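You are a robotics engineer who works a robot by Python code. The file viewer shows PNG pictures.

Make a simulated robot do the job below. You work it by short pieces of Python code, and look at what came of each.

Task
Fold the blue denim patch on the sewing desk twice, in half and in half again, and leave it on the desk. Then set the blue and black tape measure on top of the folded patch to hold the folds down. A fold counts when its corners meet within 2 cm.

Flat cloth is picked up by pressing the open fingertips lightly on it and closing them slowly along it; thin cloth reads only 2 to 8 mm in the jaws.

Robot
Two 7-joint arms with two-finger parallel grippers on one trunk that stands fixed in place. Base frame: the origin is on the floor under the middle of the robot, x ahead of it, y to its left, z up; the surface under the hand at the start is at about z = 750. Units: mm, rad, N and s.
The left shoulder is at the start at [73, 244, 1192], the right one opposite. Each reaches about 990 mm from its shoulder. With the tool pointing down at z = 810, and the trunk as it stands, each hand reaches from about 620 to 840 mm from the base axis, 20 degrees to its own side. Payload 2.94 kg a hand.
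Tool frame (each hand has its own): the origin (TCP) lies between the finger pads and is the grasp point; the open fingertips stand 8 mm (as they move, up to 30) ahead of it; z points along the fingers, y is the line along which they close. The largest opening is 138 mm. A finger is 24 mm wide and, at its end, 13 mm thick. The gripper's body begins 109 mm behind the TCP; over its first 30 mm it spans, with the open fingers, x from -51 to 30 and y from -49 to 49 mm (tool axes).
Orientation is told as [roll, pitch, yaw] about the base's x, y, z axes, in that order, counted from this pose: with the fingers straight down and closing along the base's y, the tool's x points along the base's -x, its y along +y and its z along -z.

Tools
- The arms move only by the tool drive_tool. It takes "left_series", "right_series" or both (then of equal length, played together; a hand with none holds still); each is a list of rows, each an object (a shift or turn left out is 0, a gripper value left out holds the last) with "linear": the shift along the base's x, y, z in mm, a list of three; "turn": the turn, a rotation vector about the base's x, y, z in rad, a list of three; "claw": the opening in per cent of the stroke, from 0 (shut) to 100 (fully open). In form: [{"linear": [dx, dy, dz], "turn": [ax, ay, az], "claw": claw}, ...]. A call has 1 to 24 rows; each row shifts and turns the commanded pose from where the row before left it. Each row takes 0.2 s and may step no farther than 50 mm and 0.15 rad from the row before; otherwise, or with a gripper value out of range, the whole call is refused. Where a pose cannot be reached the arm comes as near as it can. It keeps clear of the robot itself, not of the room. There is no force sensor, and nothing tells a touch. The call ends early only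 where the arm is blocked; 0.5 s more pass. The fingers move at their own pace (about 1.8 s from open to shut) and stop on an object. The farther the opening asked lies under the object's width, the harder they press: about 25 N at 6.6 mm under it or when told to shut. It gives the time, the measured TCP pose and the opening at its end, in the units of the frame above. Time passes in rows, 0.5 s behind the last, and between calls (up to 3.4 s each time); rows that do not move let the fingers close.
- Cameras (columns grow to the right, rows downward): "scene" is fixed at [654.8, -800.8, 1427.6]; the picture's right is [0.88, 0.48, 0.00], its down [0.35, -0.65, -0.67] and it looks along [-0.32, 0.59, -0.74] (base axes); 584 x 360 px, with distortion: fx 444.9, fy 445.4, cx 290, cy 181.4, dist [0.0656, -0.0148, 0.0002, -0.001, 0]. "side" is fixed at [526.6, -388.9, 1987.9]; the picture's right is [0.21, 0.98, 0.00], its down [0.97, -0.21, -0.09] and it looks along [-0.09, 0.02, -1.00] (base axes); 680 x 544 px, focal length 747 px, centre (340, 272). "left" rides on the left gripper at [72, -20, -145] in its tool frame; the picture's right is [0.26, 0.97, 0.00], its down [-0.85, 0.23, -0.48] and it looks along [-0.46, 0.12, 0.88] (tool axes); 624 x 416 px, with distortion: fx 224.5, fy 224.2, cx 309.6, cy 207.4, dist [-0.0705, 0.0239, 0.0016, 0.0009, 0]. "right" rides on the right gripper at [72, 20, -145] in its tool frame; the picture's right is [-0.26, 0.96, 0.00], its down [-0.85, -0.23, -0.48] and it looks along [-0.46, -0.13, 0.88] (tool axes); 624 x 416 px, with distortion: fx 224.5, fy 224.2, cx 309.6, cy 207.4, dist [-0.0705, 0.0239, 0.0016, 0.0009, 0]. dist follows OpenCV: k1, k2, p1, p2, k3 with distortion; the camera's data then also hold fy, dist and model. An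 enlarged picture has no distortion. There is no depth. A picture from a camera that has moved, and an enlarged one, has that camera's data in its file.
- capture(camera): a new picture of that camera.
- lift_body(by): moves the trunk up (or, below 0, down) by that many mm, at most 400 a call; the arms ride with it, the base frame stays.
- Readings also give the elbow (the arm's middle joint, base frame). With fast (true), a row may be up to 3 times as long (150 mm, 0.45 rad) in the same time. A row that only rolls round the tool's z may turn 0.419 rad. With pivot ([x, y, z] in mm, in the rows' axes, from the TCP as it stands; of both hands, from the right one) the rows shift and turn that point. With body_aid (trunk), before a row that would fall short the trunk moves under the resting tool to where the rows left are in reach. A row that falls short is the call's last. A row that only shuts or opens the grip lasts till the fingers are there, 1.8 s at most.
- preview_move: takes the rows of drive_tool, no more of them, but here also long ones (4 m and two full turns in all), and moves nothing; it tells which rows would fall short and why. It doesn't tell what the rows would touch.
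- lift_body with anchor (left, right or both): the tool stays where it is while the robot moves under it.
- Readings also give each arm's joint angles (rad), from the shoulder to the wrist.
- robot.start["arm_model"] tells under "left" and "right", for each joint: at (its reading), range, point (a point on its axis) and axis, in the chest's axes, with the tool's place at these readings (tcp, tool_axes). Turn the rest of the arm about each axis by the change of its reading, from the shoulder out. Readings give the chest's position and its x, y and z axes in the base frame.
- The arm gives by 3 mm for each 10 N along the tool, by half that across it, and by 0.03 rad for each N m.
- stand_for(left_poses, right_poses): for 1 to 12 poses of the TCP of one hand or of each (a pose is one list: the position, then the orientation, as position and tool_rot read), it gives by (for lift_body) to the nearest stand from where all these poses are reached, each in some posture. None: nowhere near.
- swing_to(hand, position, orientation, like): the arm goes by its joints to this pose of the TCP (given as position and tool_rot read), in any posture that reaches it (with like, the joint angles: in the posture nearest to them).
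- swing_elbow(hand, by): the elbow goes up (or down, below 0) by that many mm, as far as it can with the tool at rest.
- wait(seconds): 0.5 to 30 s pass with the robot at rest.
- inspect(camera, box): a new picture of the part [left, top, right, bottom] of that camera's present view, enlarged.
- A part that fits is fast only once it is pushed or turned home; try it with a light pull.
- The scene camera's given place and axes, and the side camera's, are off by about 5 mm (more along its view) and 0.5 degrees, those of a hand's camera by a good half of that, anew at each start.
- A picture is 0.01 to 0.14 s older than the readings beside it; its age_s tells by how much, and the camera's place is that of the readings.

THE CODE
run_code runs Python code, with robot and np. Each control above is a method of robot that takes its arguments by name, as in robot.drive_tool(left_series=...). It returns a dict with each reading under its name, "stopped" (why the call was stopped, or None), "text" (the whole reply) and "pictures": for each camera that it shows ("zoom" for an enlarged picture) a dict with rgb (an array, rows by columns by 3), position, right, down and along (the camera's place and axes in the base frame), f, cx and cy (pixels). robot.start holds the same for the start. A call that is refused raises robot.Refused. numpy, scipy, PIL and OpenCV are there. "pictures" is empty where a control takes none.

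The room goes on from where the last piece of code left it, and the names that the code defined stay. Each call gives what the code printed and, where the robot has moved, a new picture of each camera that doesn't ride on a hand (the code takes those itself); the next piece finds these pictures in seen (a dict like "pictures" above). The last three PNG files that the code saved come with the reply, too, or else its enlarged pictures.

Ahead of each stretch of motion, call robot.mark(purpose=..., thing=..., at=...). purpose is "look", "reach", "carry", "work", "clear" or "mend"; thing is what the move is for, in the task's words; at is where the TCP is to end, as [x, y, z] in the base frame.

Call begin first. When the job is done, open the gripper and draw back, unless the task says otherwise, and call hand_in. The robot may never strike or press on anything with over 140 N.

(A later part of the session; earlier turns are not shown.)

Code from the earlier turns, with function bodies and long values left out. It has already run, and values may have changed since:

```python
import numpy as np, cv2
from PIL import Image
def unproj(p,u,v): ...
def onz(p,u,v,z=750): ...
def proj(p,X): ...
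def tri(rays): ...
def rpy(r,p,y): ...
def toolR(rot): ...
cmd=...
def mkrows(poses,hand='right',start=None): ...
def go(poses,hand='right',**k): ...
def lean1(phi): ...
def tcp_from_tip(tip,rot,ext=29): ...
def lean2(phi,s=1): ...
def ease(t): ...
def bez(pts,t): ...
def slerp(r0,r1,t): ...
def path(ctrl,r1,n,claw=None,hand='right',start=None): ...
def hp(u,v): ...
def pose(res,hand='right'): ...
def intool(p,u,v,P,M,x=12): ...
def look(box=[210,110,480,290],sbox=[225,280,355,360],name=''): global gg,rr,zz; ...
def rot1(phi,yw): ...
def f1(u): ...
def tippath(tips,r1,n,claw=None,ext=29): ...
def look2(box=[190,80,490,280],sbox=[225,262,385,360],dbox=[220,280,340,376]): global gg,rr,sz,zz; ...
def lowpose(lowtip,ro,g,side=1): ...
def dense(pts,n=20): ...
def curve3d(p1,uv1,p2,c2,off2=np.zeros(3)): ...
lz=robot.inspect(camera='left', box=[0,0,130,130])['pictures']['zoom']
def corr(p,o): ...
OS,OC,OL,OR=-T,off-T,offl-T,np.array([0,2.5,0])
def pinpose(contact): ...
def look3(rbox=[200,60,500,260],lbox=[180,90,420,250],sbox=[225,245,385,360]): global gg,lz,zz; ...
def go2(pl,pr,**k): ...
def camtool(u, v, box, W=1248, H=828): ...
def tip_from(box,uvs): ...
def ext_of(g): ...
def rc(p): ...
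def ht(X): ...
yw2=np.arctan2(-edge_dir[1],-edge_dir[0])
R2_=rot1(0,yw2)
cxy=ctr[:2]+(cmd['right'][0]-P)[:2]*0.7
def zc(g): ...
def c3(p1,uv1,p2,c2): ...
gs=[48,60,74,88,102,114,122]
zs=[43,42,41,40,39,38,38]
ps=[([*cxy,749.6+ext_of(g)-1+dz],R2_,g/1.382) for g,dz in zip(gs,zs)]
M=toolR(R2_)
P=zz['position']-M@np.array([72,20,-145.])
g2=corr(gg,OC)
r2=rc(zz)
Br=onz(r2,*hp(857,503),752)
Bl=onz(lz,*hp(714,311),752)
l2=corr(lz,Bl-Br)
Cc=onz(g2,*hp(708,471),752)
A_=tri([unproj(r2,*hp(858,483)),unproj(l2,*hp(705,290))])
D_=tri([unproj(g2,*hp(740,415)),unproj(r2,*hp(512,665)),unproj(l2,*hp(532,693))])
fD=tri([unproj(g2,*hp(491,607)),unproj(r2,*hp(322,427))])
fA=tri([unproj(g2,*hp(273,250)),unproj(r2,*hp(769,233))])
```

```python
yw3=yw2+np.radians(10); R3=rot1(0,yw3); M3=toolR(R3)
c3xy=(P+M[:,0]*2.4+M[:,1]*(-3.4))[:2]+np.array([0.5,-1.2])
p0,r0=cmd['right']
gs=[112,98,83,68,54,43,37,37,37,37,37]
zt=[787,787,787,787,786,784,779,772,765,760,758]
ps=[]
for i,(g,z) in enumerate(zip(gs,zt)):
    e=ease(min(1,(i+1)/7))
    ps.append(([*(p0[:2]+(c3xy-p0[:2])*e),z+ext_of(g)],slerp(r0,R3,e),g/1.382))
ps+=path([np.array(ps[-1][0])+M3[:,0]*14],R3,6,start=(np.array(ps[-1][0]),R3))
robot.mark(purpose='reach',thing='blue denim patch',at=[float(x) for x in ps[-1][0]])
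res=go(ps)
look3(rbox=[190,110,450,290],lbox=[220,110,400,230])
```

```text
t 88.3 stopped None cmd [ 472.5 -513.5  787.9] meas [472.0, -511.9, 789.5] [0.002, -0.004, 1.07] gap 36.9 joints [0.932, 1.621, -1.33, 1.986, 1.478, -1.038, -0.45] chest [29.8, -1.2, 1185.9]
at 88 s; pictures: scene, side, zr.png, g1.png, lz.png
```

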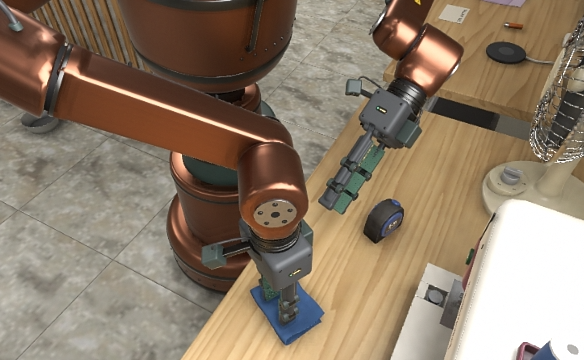

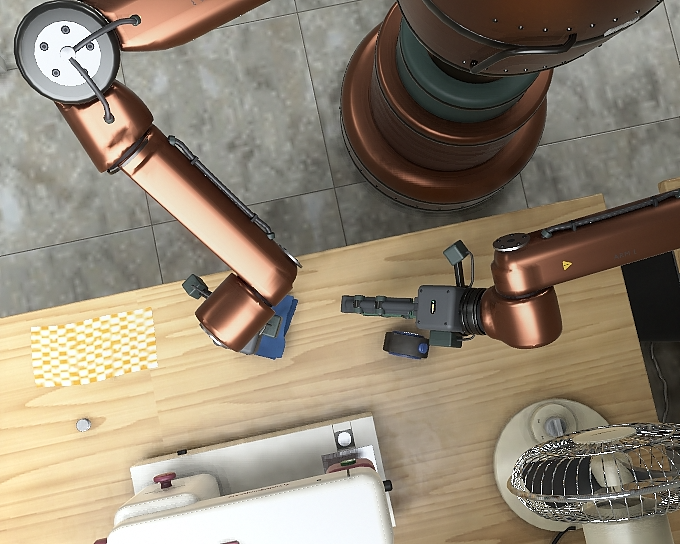

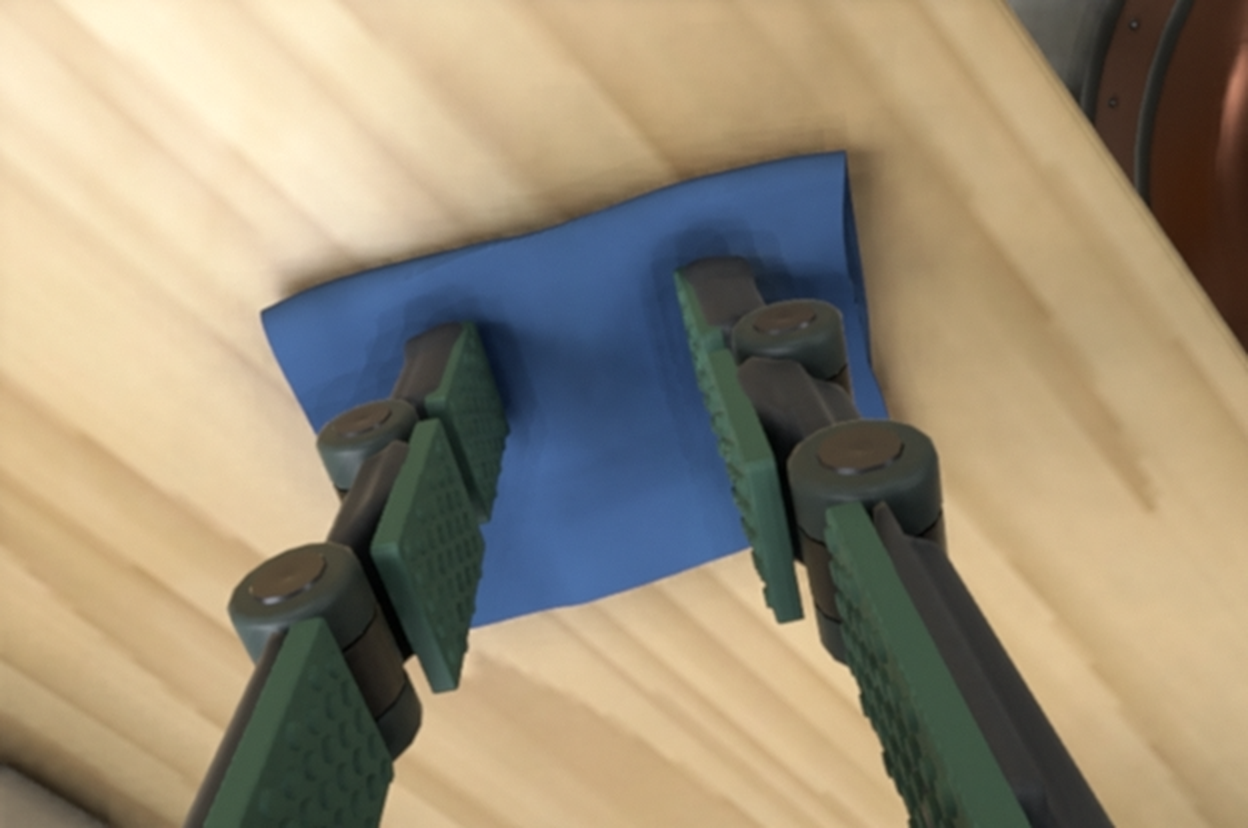

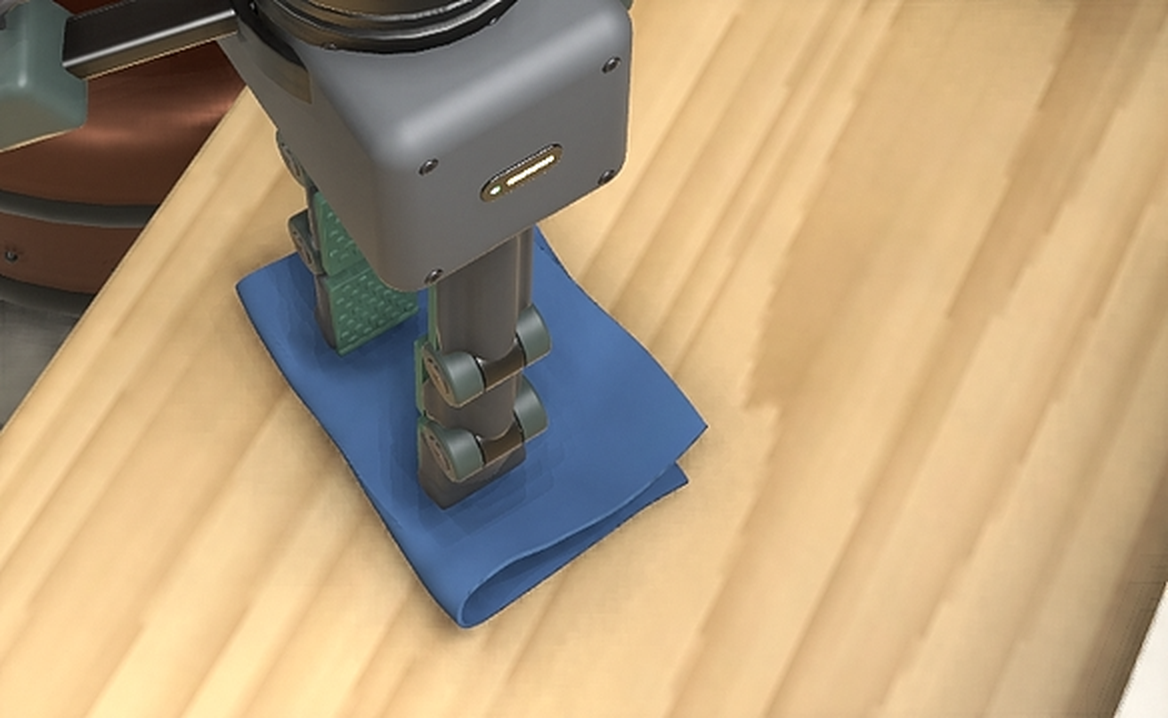

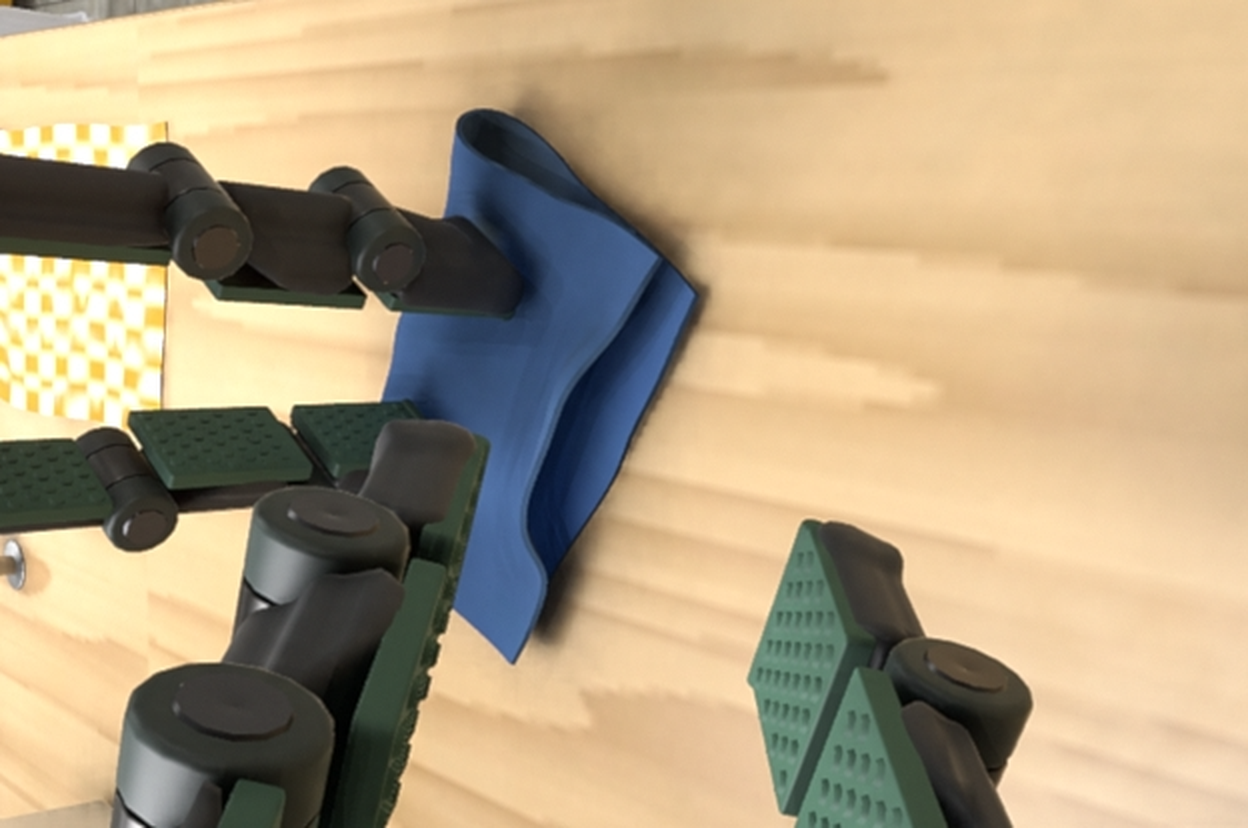

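```python
M=toolR(R3); P=zz['position']-M@np.array([72,20,-145.]); print(P)
OL3=Bl-Br
g2=corr(gg,OC); r2=rc(zz); l2=corr(lz,OL3)
sz=robot.inspect(camera='side', box=[225,280,325,360])['pictures']['zoom']
Image.fromarray(sz['rgb']).resize((1360,1088),Image.LANCZOS).save('sz.png')
B_=onz(l2,*hp(697,292),752); Cc=onz(g2,*hp(689,482),752)
D_=tri([unproj(g2,*hp(708,427)),unproj(l2,*hp(514,663))])
fD=tri([unproj(g2,*hp(463,626)),unproj(r2,*hp(261,314))]); fA=tri([unproj(g2,*hp(236,287)),unproj(r2,*hp(845,151))])
for k,X in [('A',onz(l2,*hp(659,258),757)),('B',B_),('C',Cc),('D',D_[0]),('fA',fA[0]),('fD',fD[0])]: print(k,X,ht(X))
print(D_[1],fD[1],fA[1])
for uv,z in [((843,250),768),((862,290),752),((880,395),755)]: print('A edge',ht(onz(r2,*hp(*uv),z)))
for uv,z in [((285,375),767),((310,425),763)]: print('D edge',ht(onz(r2,*hp(*uv),z)))
```

```text
[ 471.2 -513.6  788.6]
A [ 446.6 -442.9  757. ] [-50.4  55.3 757. ]
B [ 452.6 -436.4  752. ] [-59.   53.1 752. ]
C [ 539.9 -498.   752. ] [-46.4 -53.  752. ]
D [ 539.7 -483.9  756.3] [-58.8 -46.1 756.3]
fA [ 413.3 -509.6  759.5] [ 24.   52.8 759.5]
fD [ 509.  -560.4  759.4] [ 23.1 -55.6 759.4]
[np.float64(1.365952298573038), np.float64(1.3659522985730634)] [np.float64(0.29378344865091943), np.float64(0.2937834486508507)] [np.float64(0.1559499444702994), np.float64(0.15594994447028754)]
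A edge [ 10.1  48.4 768. ]
A edge [ -4.7  53.8 752. ]
A edge [-26.2  53.7 755. ]
D edge [ 13.5 -53.  767. ]
D edge [  1.1 -54.3 763. ]
at 88 s; pictures: sz.png
```

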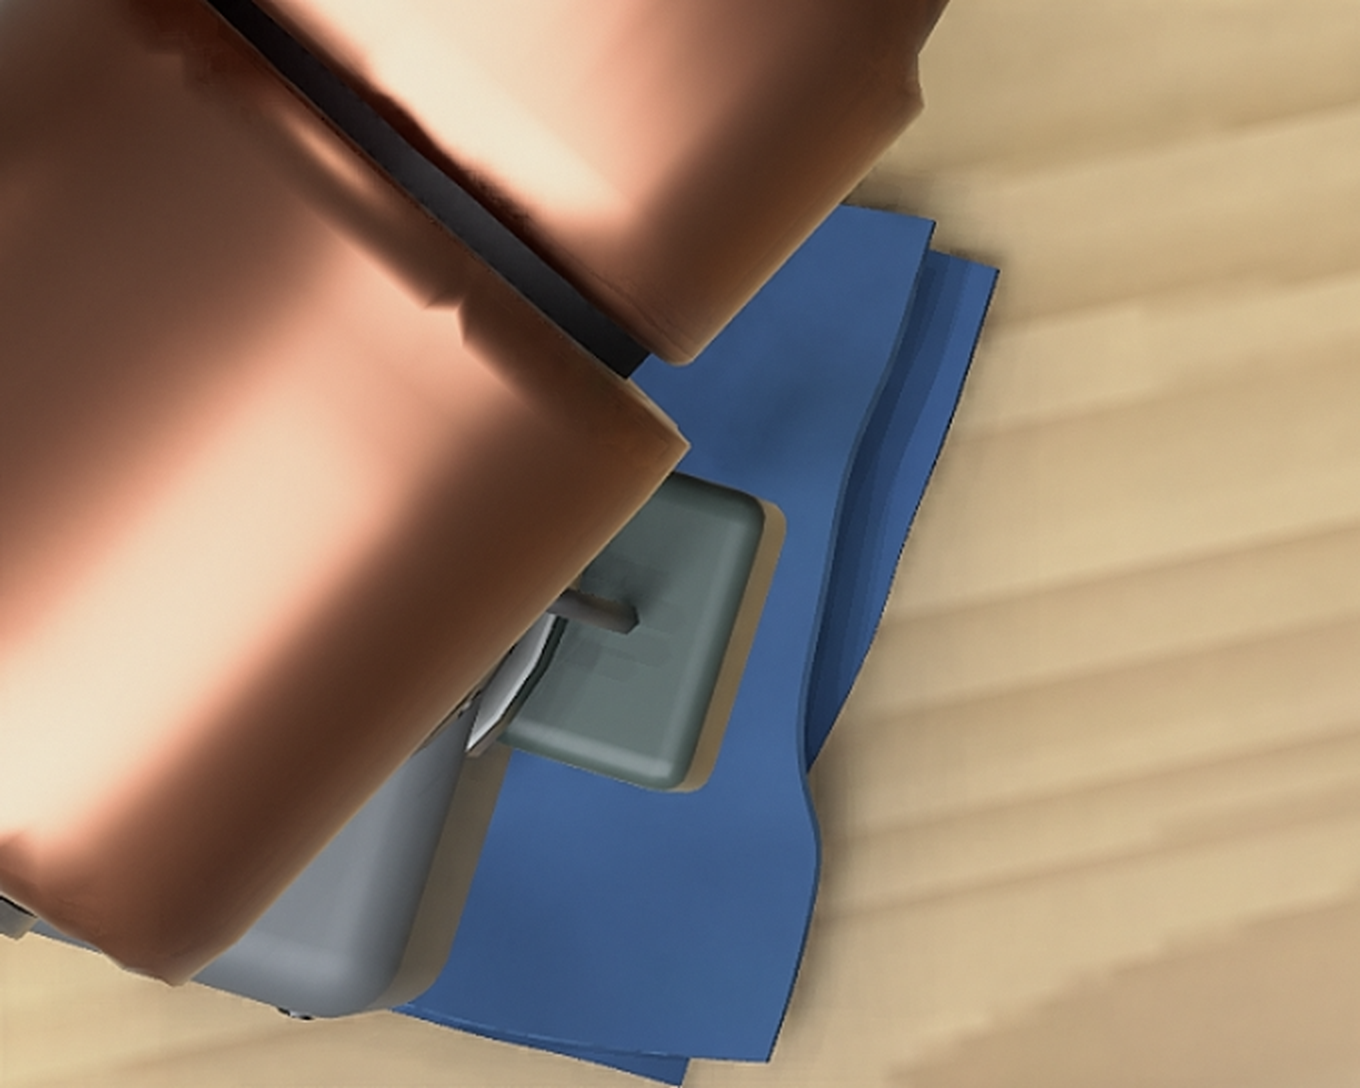

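```python
pxy=cmd['right'][0][:2].copy()
ps=path([[*pxy,753.3+ext_of(37)-3.4]],R3,3)
for g in np.linspace(37,0,12)[1:]:
    ps.append(([*pxy,753.3+ext_of(max(g,16))-3.4+(0.8 if g<14 else 0)],R3,g/1.382))
robot.mark(purpose='work',thing='blue denim patch',at=[float(x) for x in ps[-1][0]])
res=go(ps[:10])
look3(rbox=[190,110,450,290],lbox=[220,110,400,230])
rest=ps[10:]
```

```text
t 110.7 stopped None cmd [ 472.5 -513.5  778.9] meas [471.3, -511.2, 780.7] [0.003, 0.0, 1.069] gap 12.7 joints [0.922, 1.607, -1.333, 1.976, 1.464, -1.031, -0.447] chest [29.5, -0.9, 1185.9]
at 111 s; pictures: scene, side, zr.png, g1.png, lz.png
```

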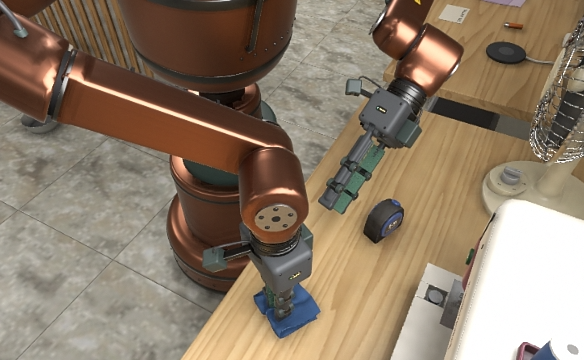

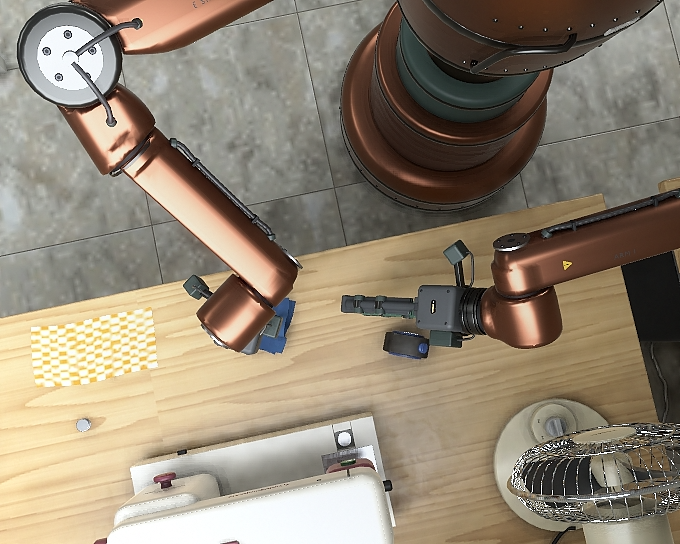

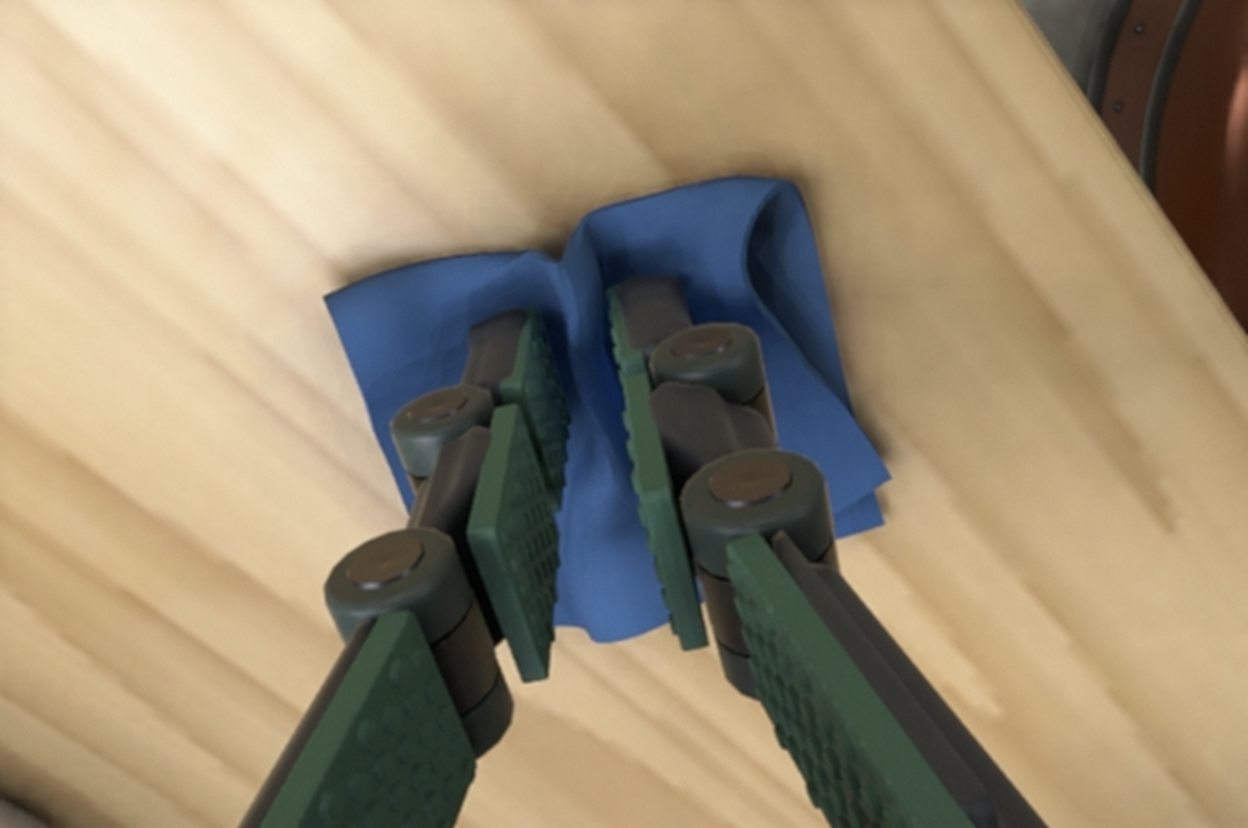

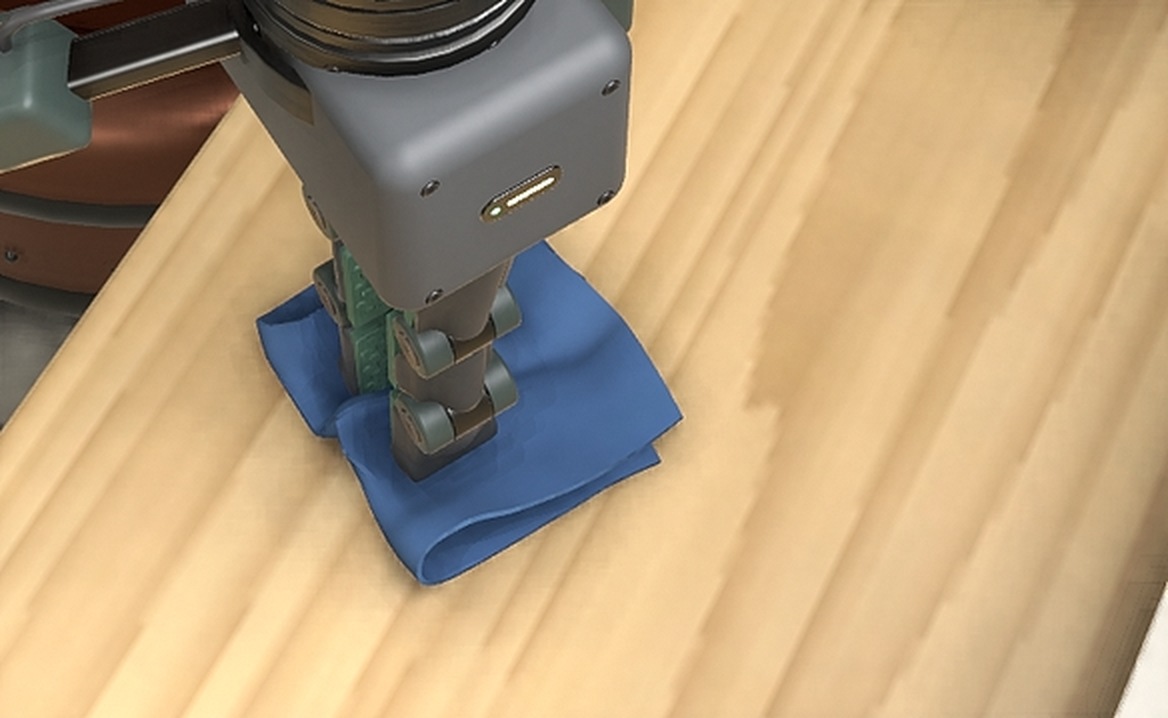

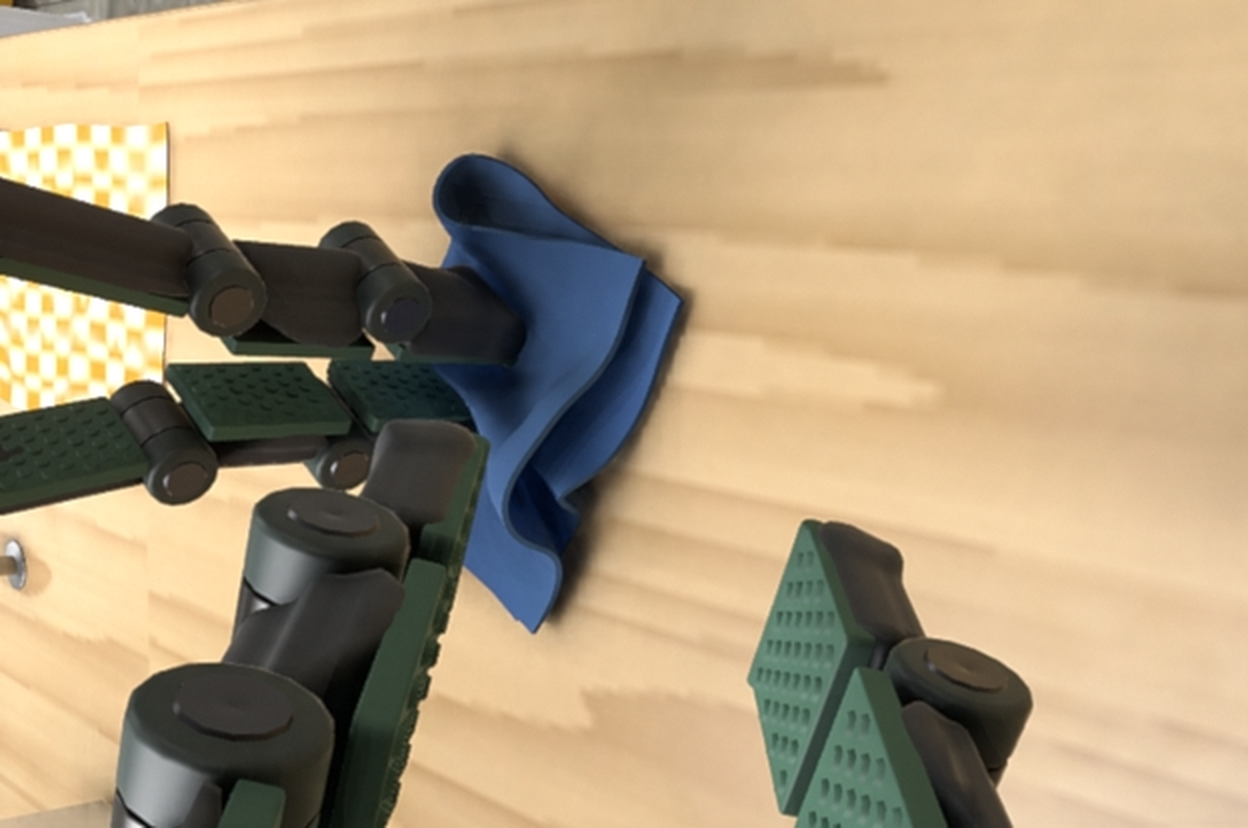

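```python
def meas(pts):
    for k,X in pts: print(k,np.array(X),ht(X))
M=toolR(R3); P=zz['position']-M@np.array([72,20,-145.]); print(P)
g2=corr(gg,OC); r2=rc(zz); l2=corr(lz,OL3)
meas([('A',tri([unproj(r2,*hp(890,479)),unproj(l2,*hp(644,260))])[0]),('B',onz(r2,*hp(884,523),752)),('Bl',onz(l2,*hp(683,300),752)),('C',onz(g2,*hp(661,461),752)),
 ('D',tri([unproj(g2,*hp(683,418)),unproj(l2,*hp(535,632))])[0]),('fA',tri([unproj(g2,*hp(257,320)),unproj(r2,*hp(790,181))])[0]),('fD',tri([unproj(g2,*hp(424,584)),unproj(r2,*hp(324,297))])[0]),
 ('A bottom edge',onz(r2,*hp(825,300),752)),('A top edge',onz(r2,*hp(750,285),768)),('D top edge',onz(r2,*hp(365,400),768)),('D bottom edge',onz(g2,*hp(520,545),752)),('ridge',tri([unproj(g2,*hp(338,412)),unproj(r2,*hp(560,262))])[0])])
```

```text
[ 472.2 -512.5  780.1]
A [ 446.7 -452.   752.8] [-41.1  51.2 752.8]
B [ 453.4 -443.7  752. ] [-51.6  49.3 752. ]
Bl [ 454.4 -440.5  752. ] [-54.9  49.9 752. ]
C [ 531.3 -496.4  752. ] [-42.3 -44.3 752. ]
D [ 532.4 -482.6  751.7] [-55.  -38.7 751.7]
fA [ 423.8 -515.5  761.4] [ 25.6  41.1 761.4]
fD [ 495.5 -555.1  757.9] [ 26.3 -40.8 757.9]
A bottom edge [ 432.8 -490.8  752. ] [ -0.4  45.  752. ]
A top edge [ 439.1 -508.5  768. ] [ 12.2  31.  768. ]
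D top edge [ 500.6 -538.9  768. ] [  9.6 -37.6 768. ]
D bottom edge [ 510.2 -532.9  752. ] [ -0.2 -43.2 752. ]
ridge [ 458.1 -533.1  772.4] [ 24.8   2.5 772.4]
at 111 s; pictures: none, as the robot has not moved
```

```python
res=go(rest)
look3(rbox=[190,110,450,290],lbox=[220,110,400,230])
```

```text
t 112.7 stopped None cmd [ 472.5 -513.5  778.9] meas [472.1, -511.9, 781.4] [-0.002, -0.003, 1.075] gap 5.1 joints [0.92, 1.611, -1.332, 1.977, 1.464, -1.028, -0.454] chest [29.5, -0.9, 1185.9]
at 114 s; pictures: scene, side, zr.png, g1.png, lz.png
```

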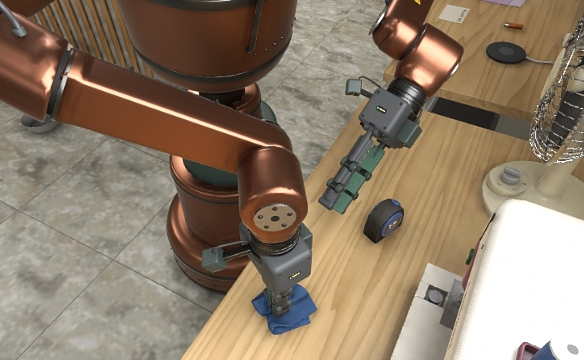

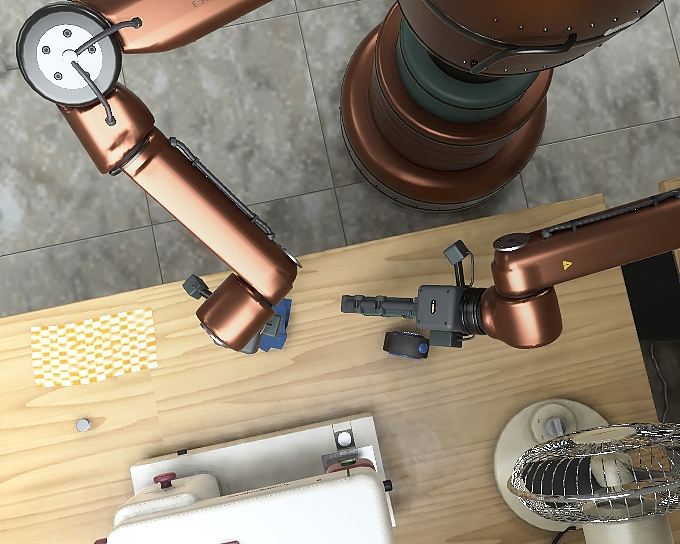

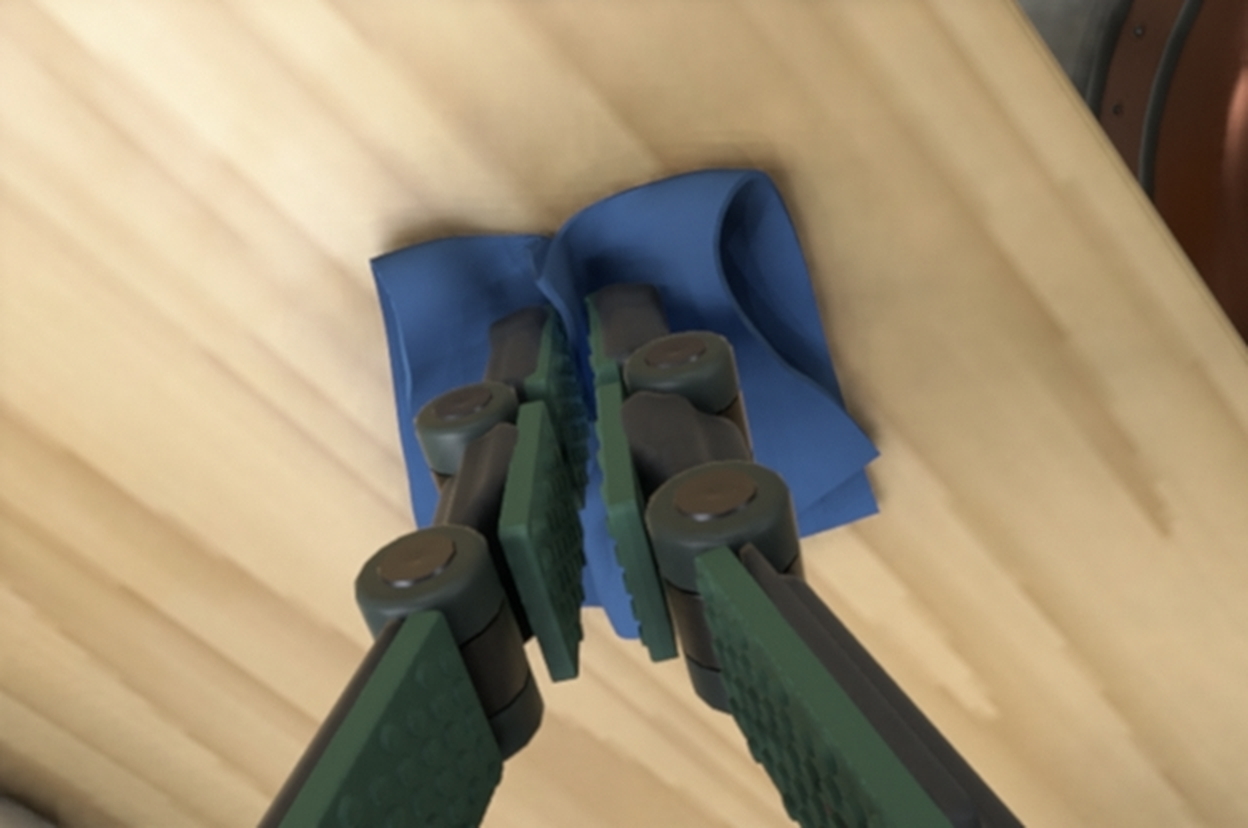

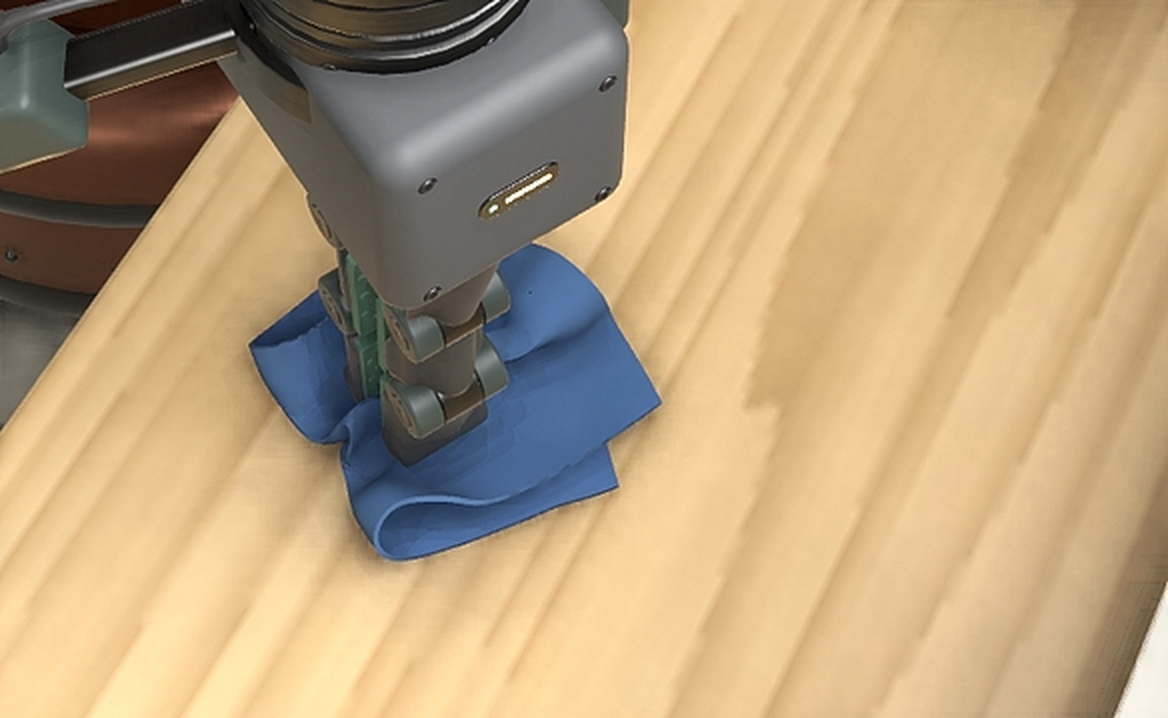

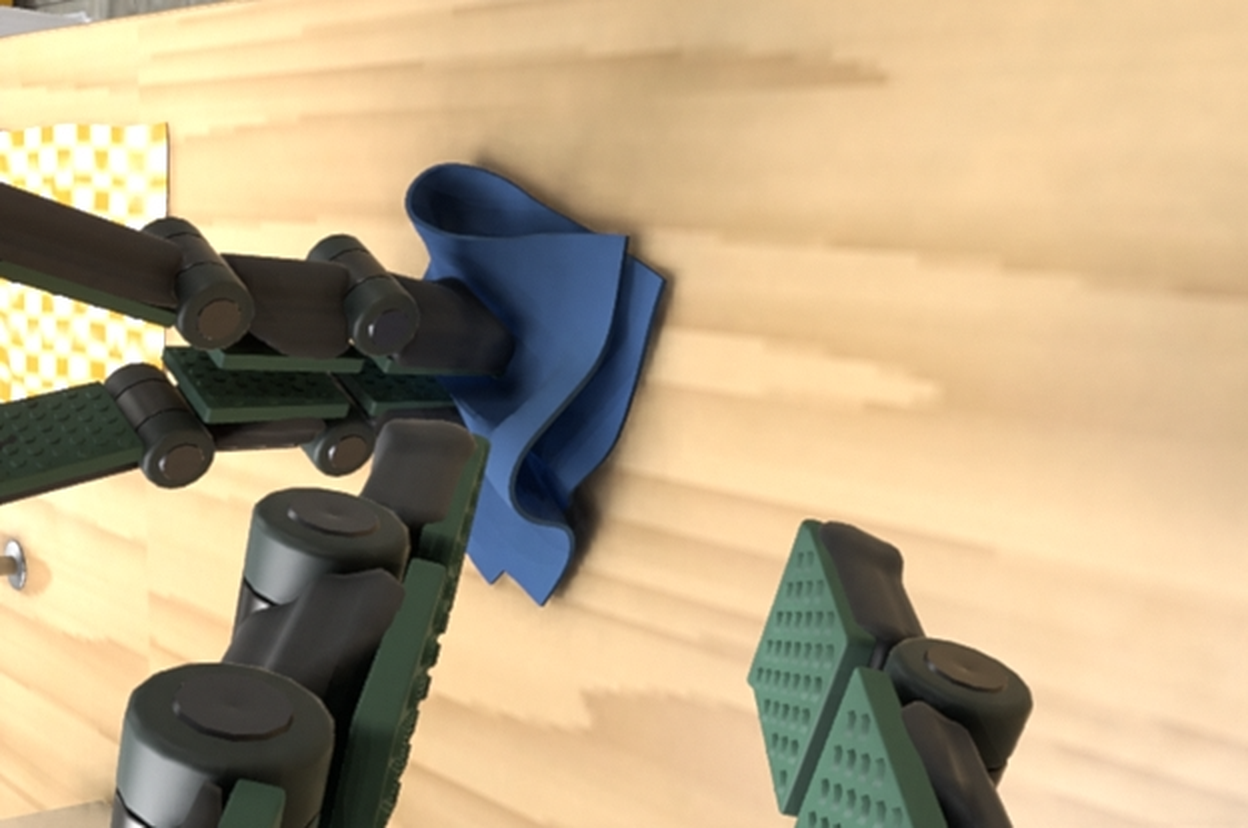

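```python
M=toolR(R3); P=zz['position']-M@np.array([72,20,-145.]); print(P)
g2=corr(gg,OC); r2=rc(zz); l2=corr(lz,OL3)
meas([('A',tri([unproj(r2,*hp(879,456)),unproj(l2,*hp(628,236))])[0]),('B',onz(r2,*hp(877,512),752)),('Bl',onz(l2,*hp(665,279),752)),('C',onz(g2,*hp(618,488),752)),('Cl',onz(l2,*hp(491,584),752)),
 ('D',tri([unproj(g2,*hp(661,403)),unproj(l2,*hp(542,605))])[0]),('fA',tri([unproj(g2,*hp(250,347)),unproj(r2,*hp(762,170))])[0]),('fD',tri([unproj(g2,*hp(388,556)),unproj(r2,*hp(371,260))])[0]),
 ('A bottom edge',onz(r2,*hp(812,300),752)),('A top edge',onz(r2,*hp(735,290),768)),('D top edge',tri([unproj(g2,*hp(470,499)),unproj(r2,*hp(412,395))])[0]),('D bottom edge',onz(g2,*hp(480,537),752)),('ridge',tri([unproj(g2,*hp(350,410)),unproj(r2,*hp(542,282))])[0])])
lb=robot.inspect(camera='left', box=[262,125,352,205])['pictures']['zoom']
Image.fromarray(lb['rgb']).resize((1248,828),Image.LANCZOS).save('lb.png')
sz=robot.inspect(camera='side', box=[225,280,325,360])['pictures']['zoom']
Image.fromarray(sz['rgb']).resize((1360,1088),Image.LANCZOS).save('sz.png')
```

```text
[ 472.9 -513.7  780.7]
A [ 443.9 -457.9  752.5] [-35.3  52.1 752.5]
B [ 453.3 -447.   752. ] [-49.3  49.  752. ]
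Bl [ 450.6 -446.1  752. ] [-48.8  51.8 752. ]
C [ 524.9 -508.   752. ] [-29.8 -43.  752. ]
Cl [ 525.6 -499.4  752. ] [-37.7 -39.5 752. ]
D [ 525.5 -481.3  751. ] [-53.6 -30.8 751. ]
fA [ 426.5 -521.7  761.3] [ 29.2  37.  761.3]
fD [ 484.8 -554.2  760.5] [ 29.9 -29.8 760.5]
A bottom edge [ 435.1 -493.   752. ] [ -0.3  43.1 752. ]
A top edge [ 442.2 -510.1  768. ] [ 11.4  28.7 768. ]
D top edge [ 496.5 -533.5  765.2] [  6.1 -30.2 765.2]
D bottom edge [ 500.5 -535.8  752. ] [  6.3 -34.8 752. ]
ridge [ 462.1 -534.2  778.5] [ 23.1  -0.3 778.5]
at 118 s; pictures: lb.png, sz.png
```

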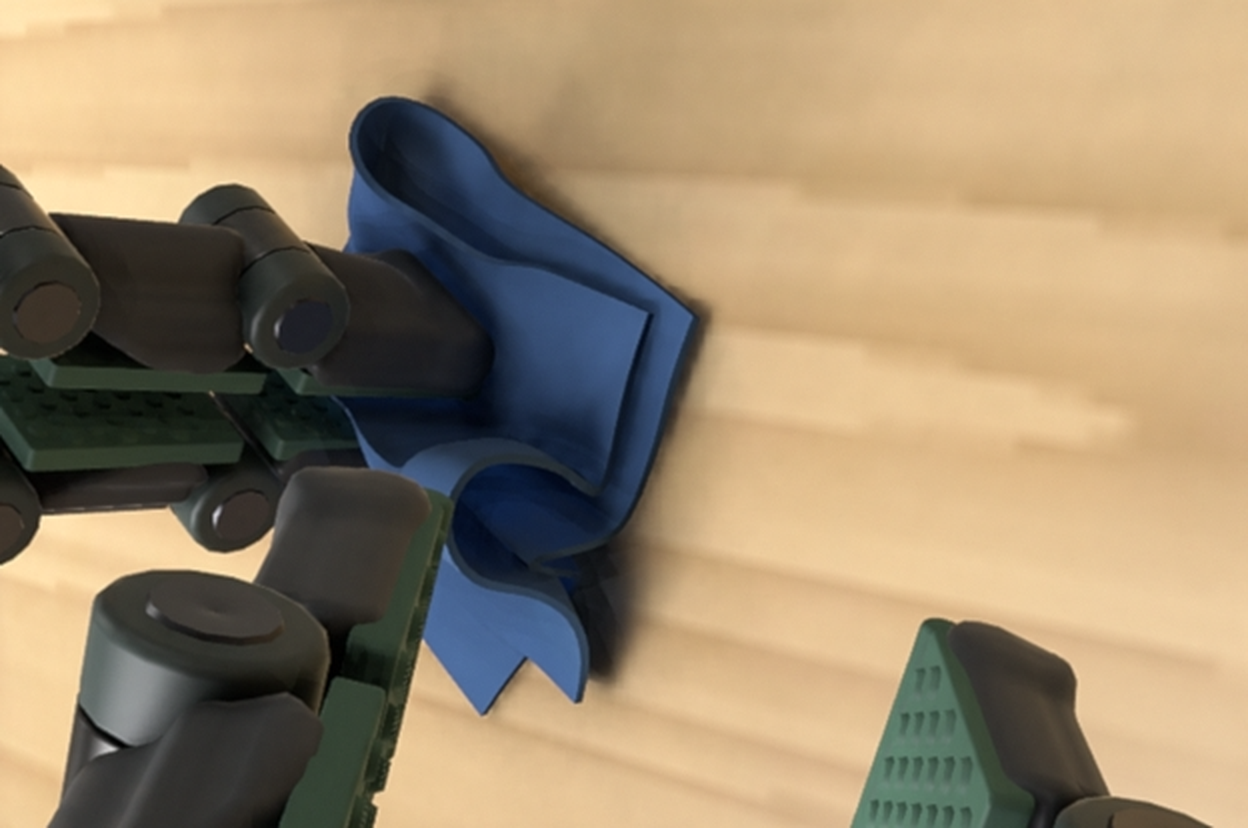

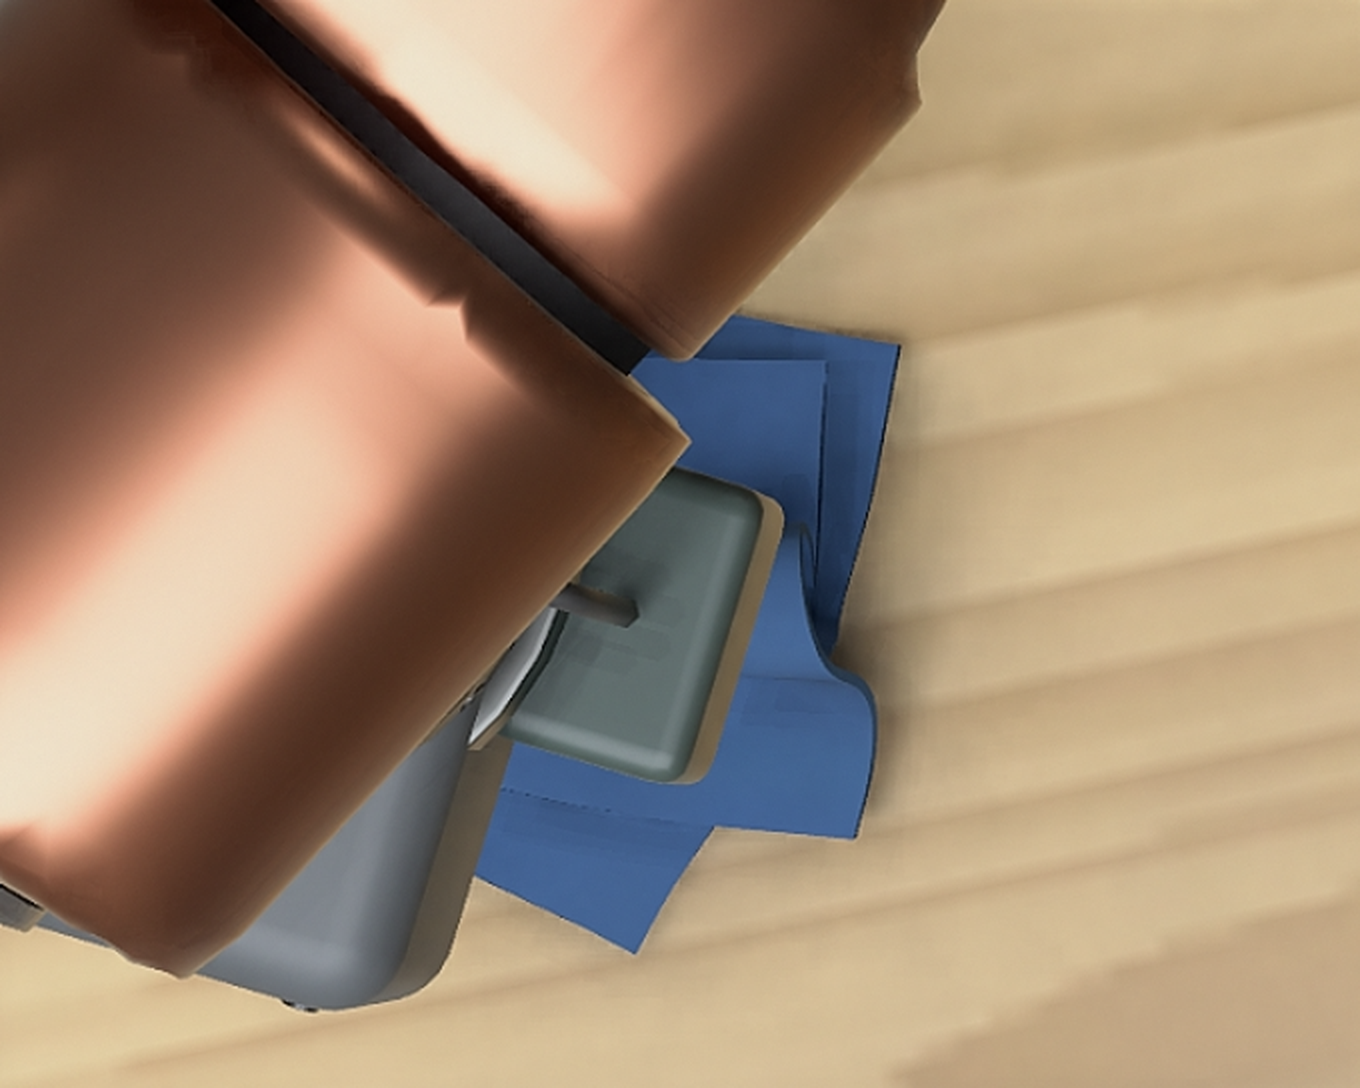

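```python
look3(rbox=[190,110,450,290],lbox=[240,120,380,215],sbox=[235,270,345,350])
```

```text
at 123 s; pictures: zr.png, g1.png, lz.png
```

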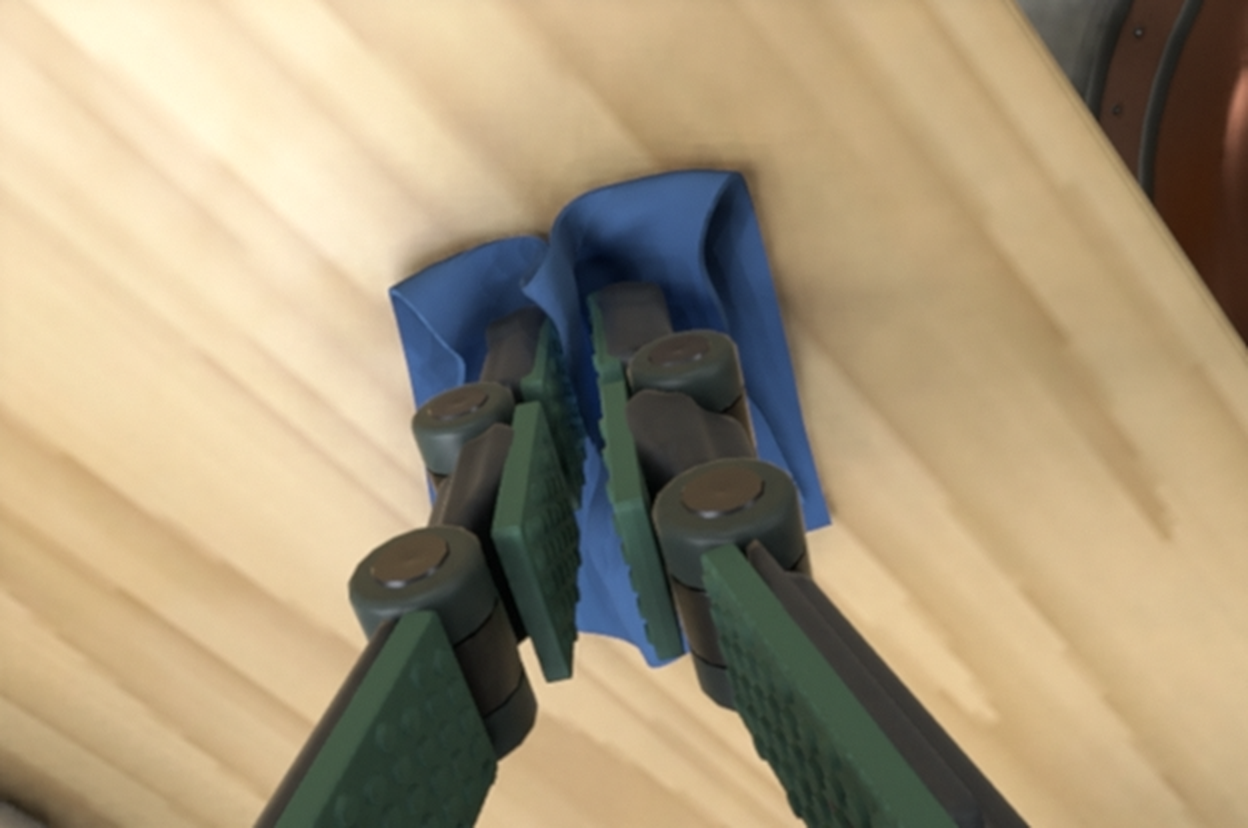

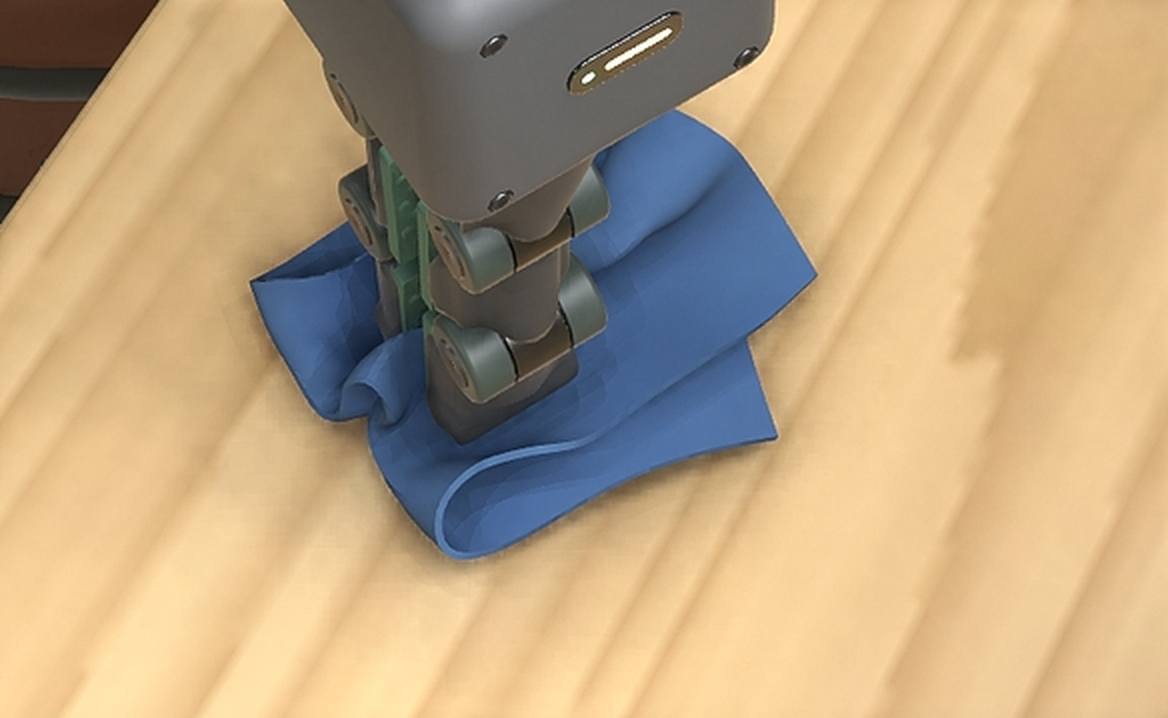

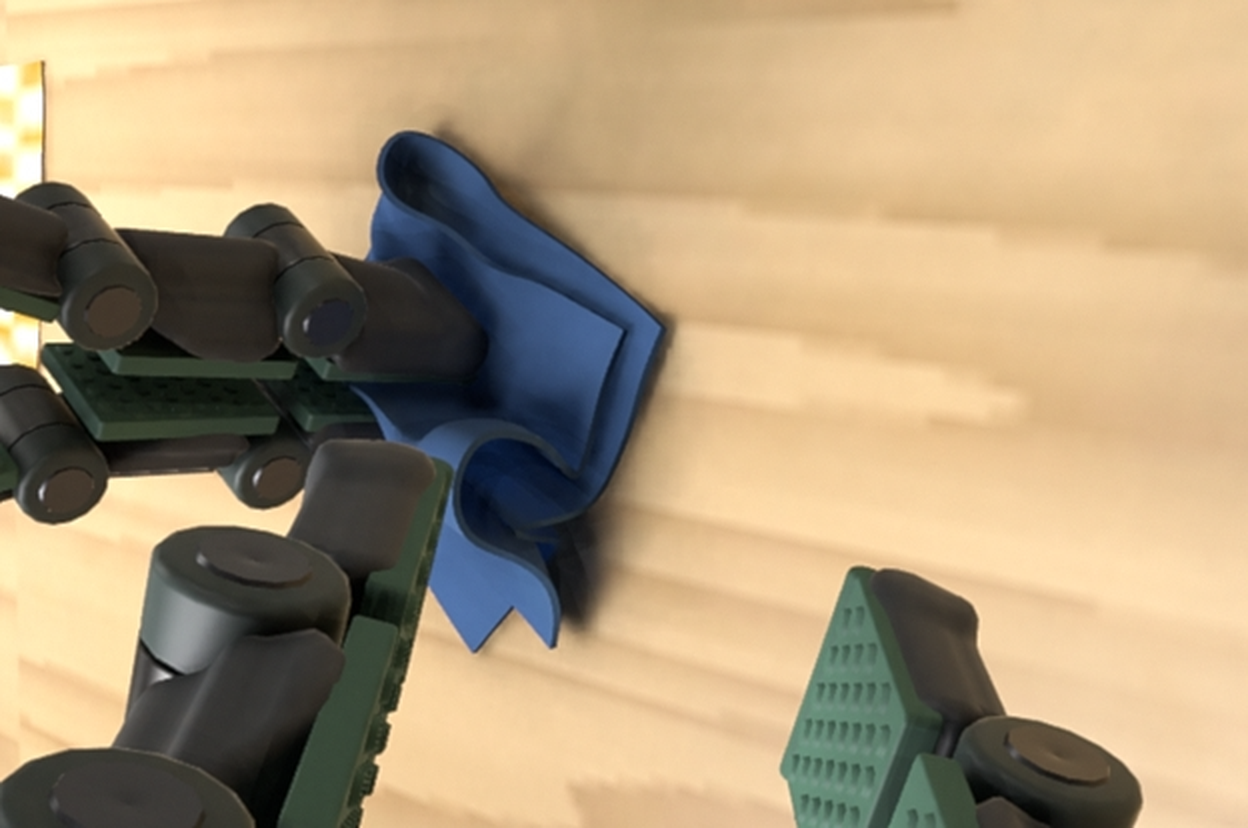

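```python
gs=[11,18,25,32,39,45,50,50,50,50,50]
zt=[754,755,756,757,758,759,761,767,776,783,786]
sh=[0,0,0,0,0,0,0,1,5,12,16]
ps=[([*(pxy-M3[:2,0]*s),z+ext_of(g)-1],R3,g/1.382) for g,z,s in zip(gs,zt,sh)]
robot.mark(purpose='mend',thing='blue denim patch',at=[float(x) for x in ps[-1][0]])
res=go(ps)
look3(rbox=[190,90,450,270],lbox=[220,110,400,230])
```

```text
t 125.4 stopped None cmd [ 480.1 -499.5  815. ] meas [479.5, -497.0, 816.2] [-0.001, -0.004, 1.075] gap 49.5 joints [0.988, 1.623, -1.328, 2.011, 1.504, -1.089, -0.433] chest [28.9, -1.3, 1190.7]
at 125 s; pictures: scene, side, zr.png, g1.png, lz.png
```

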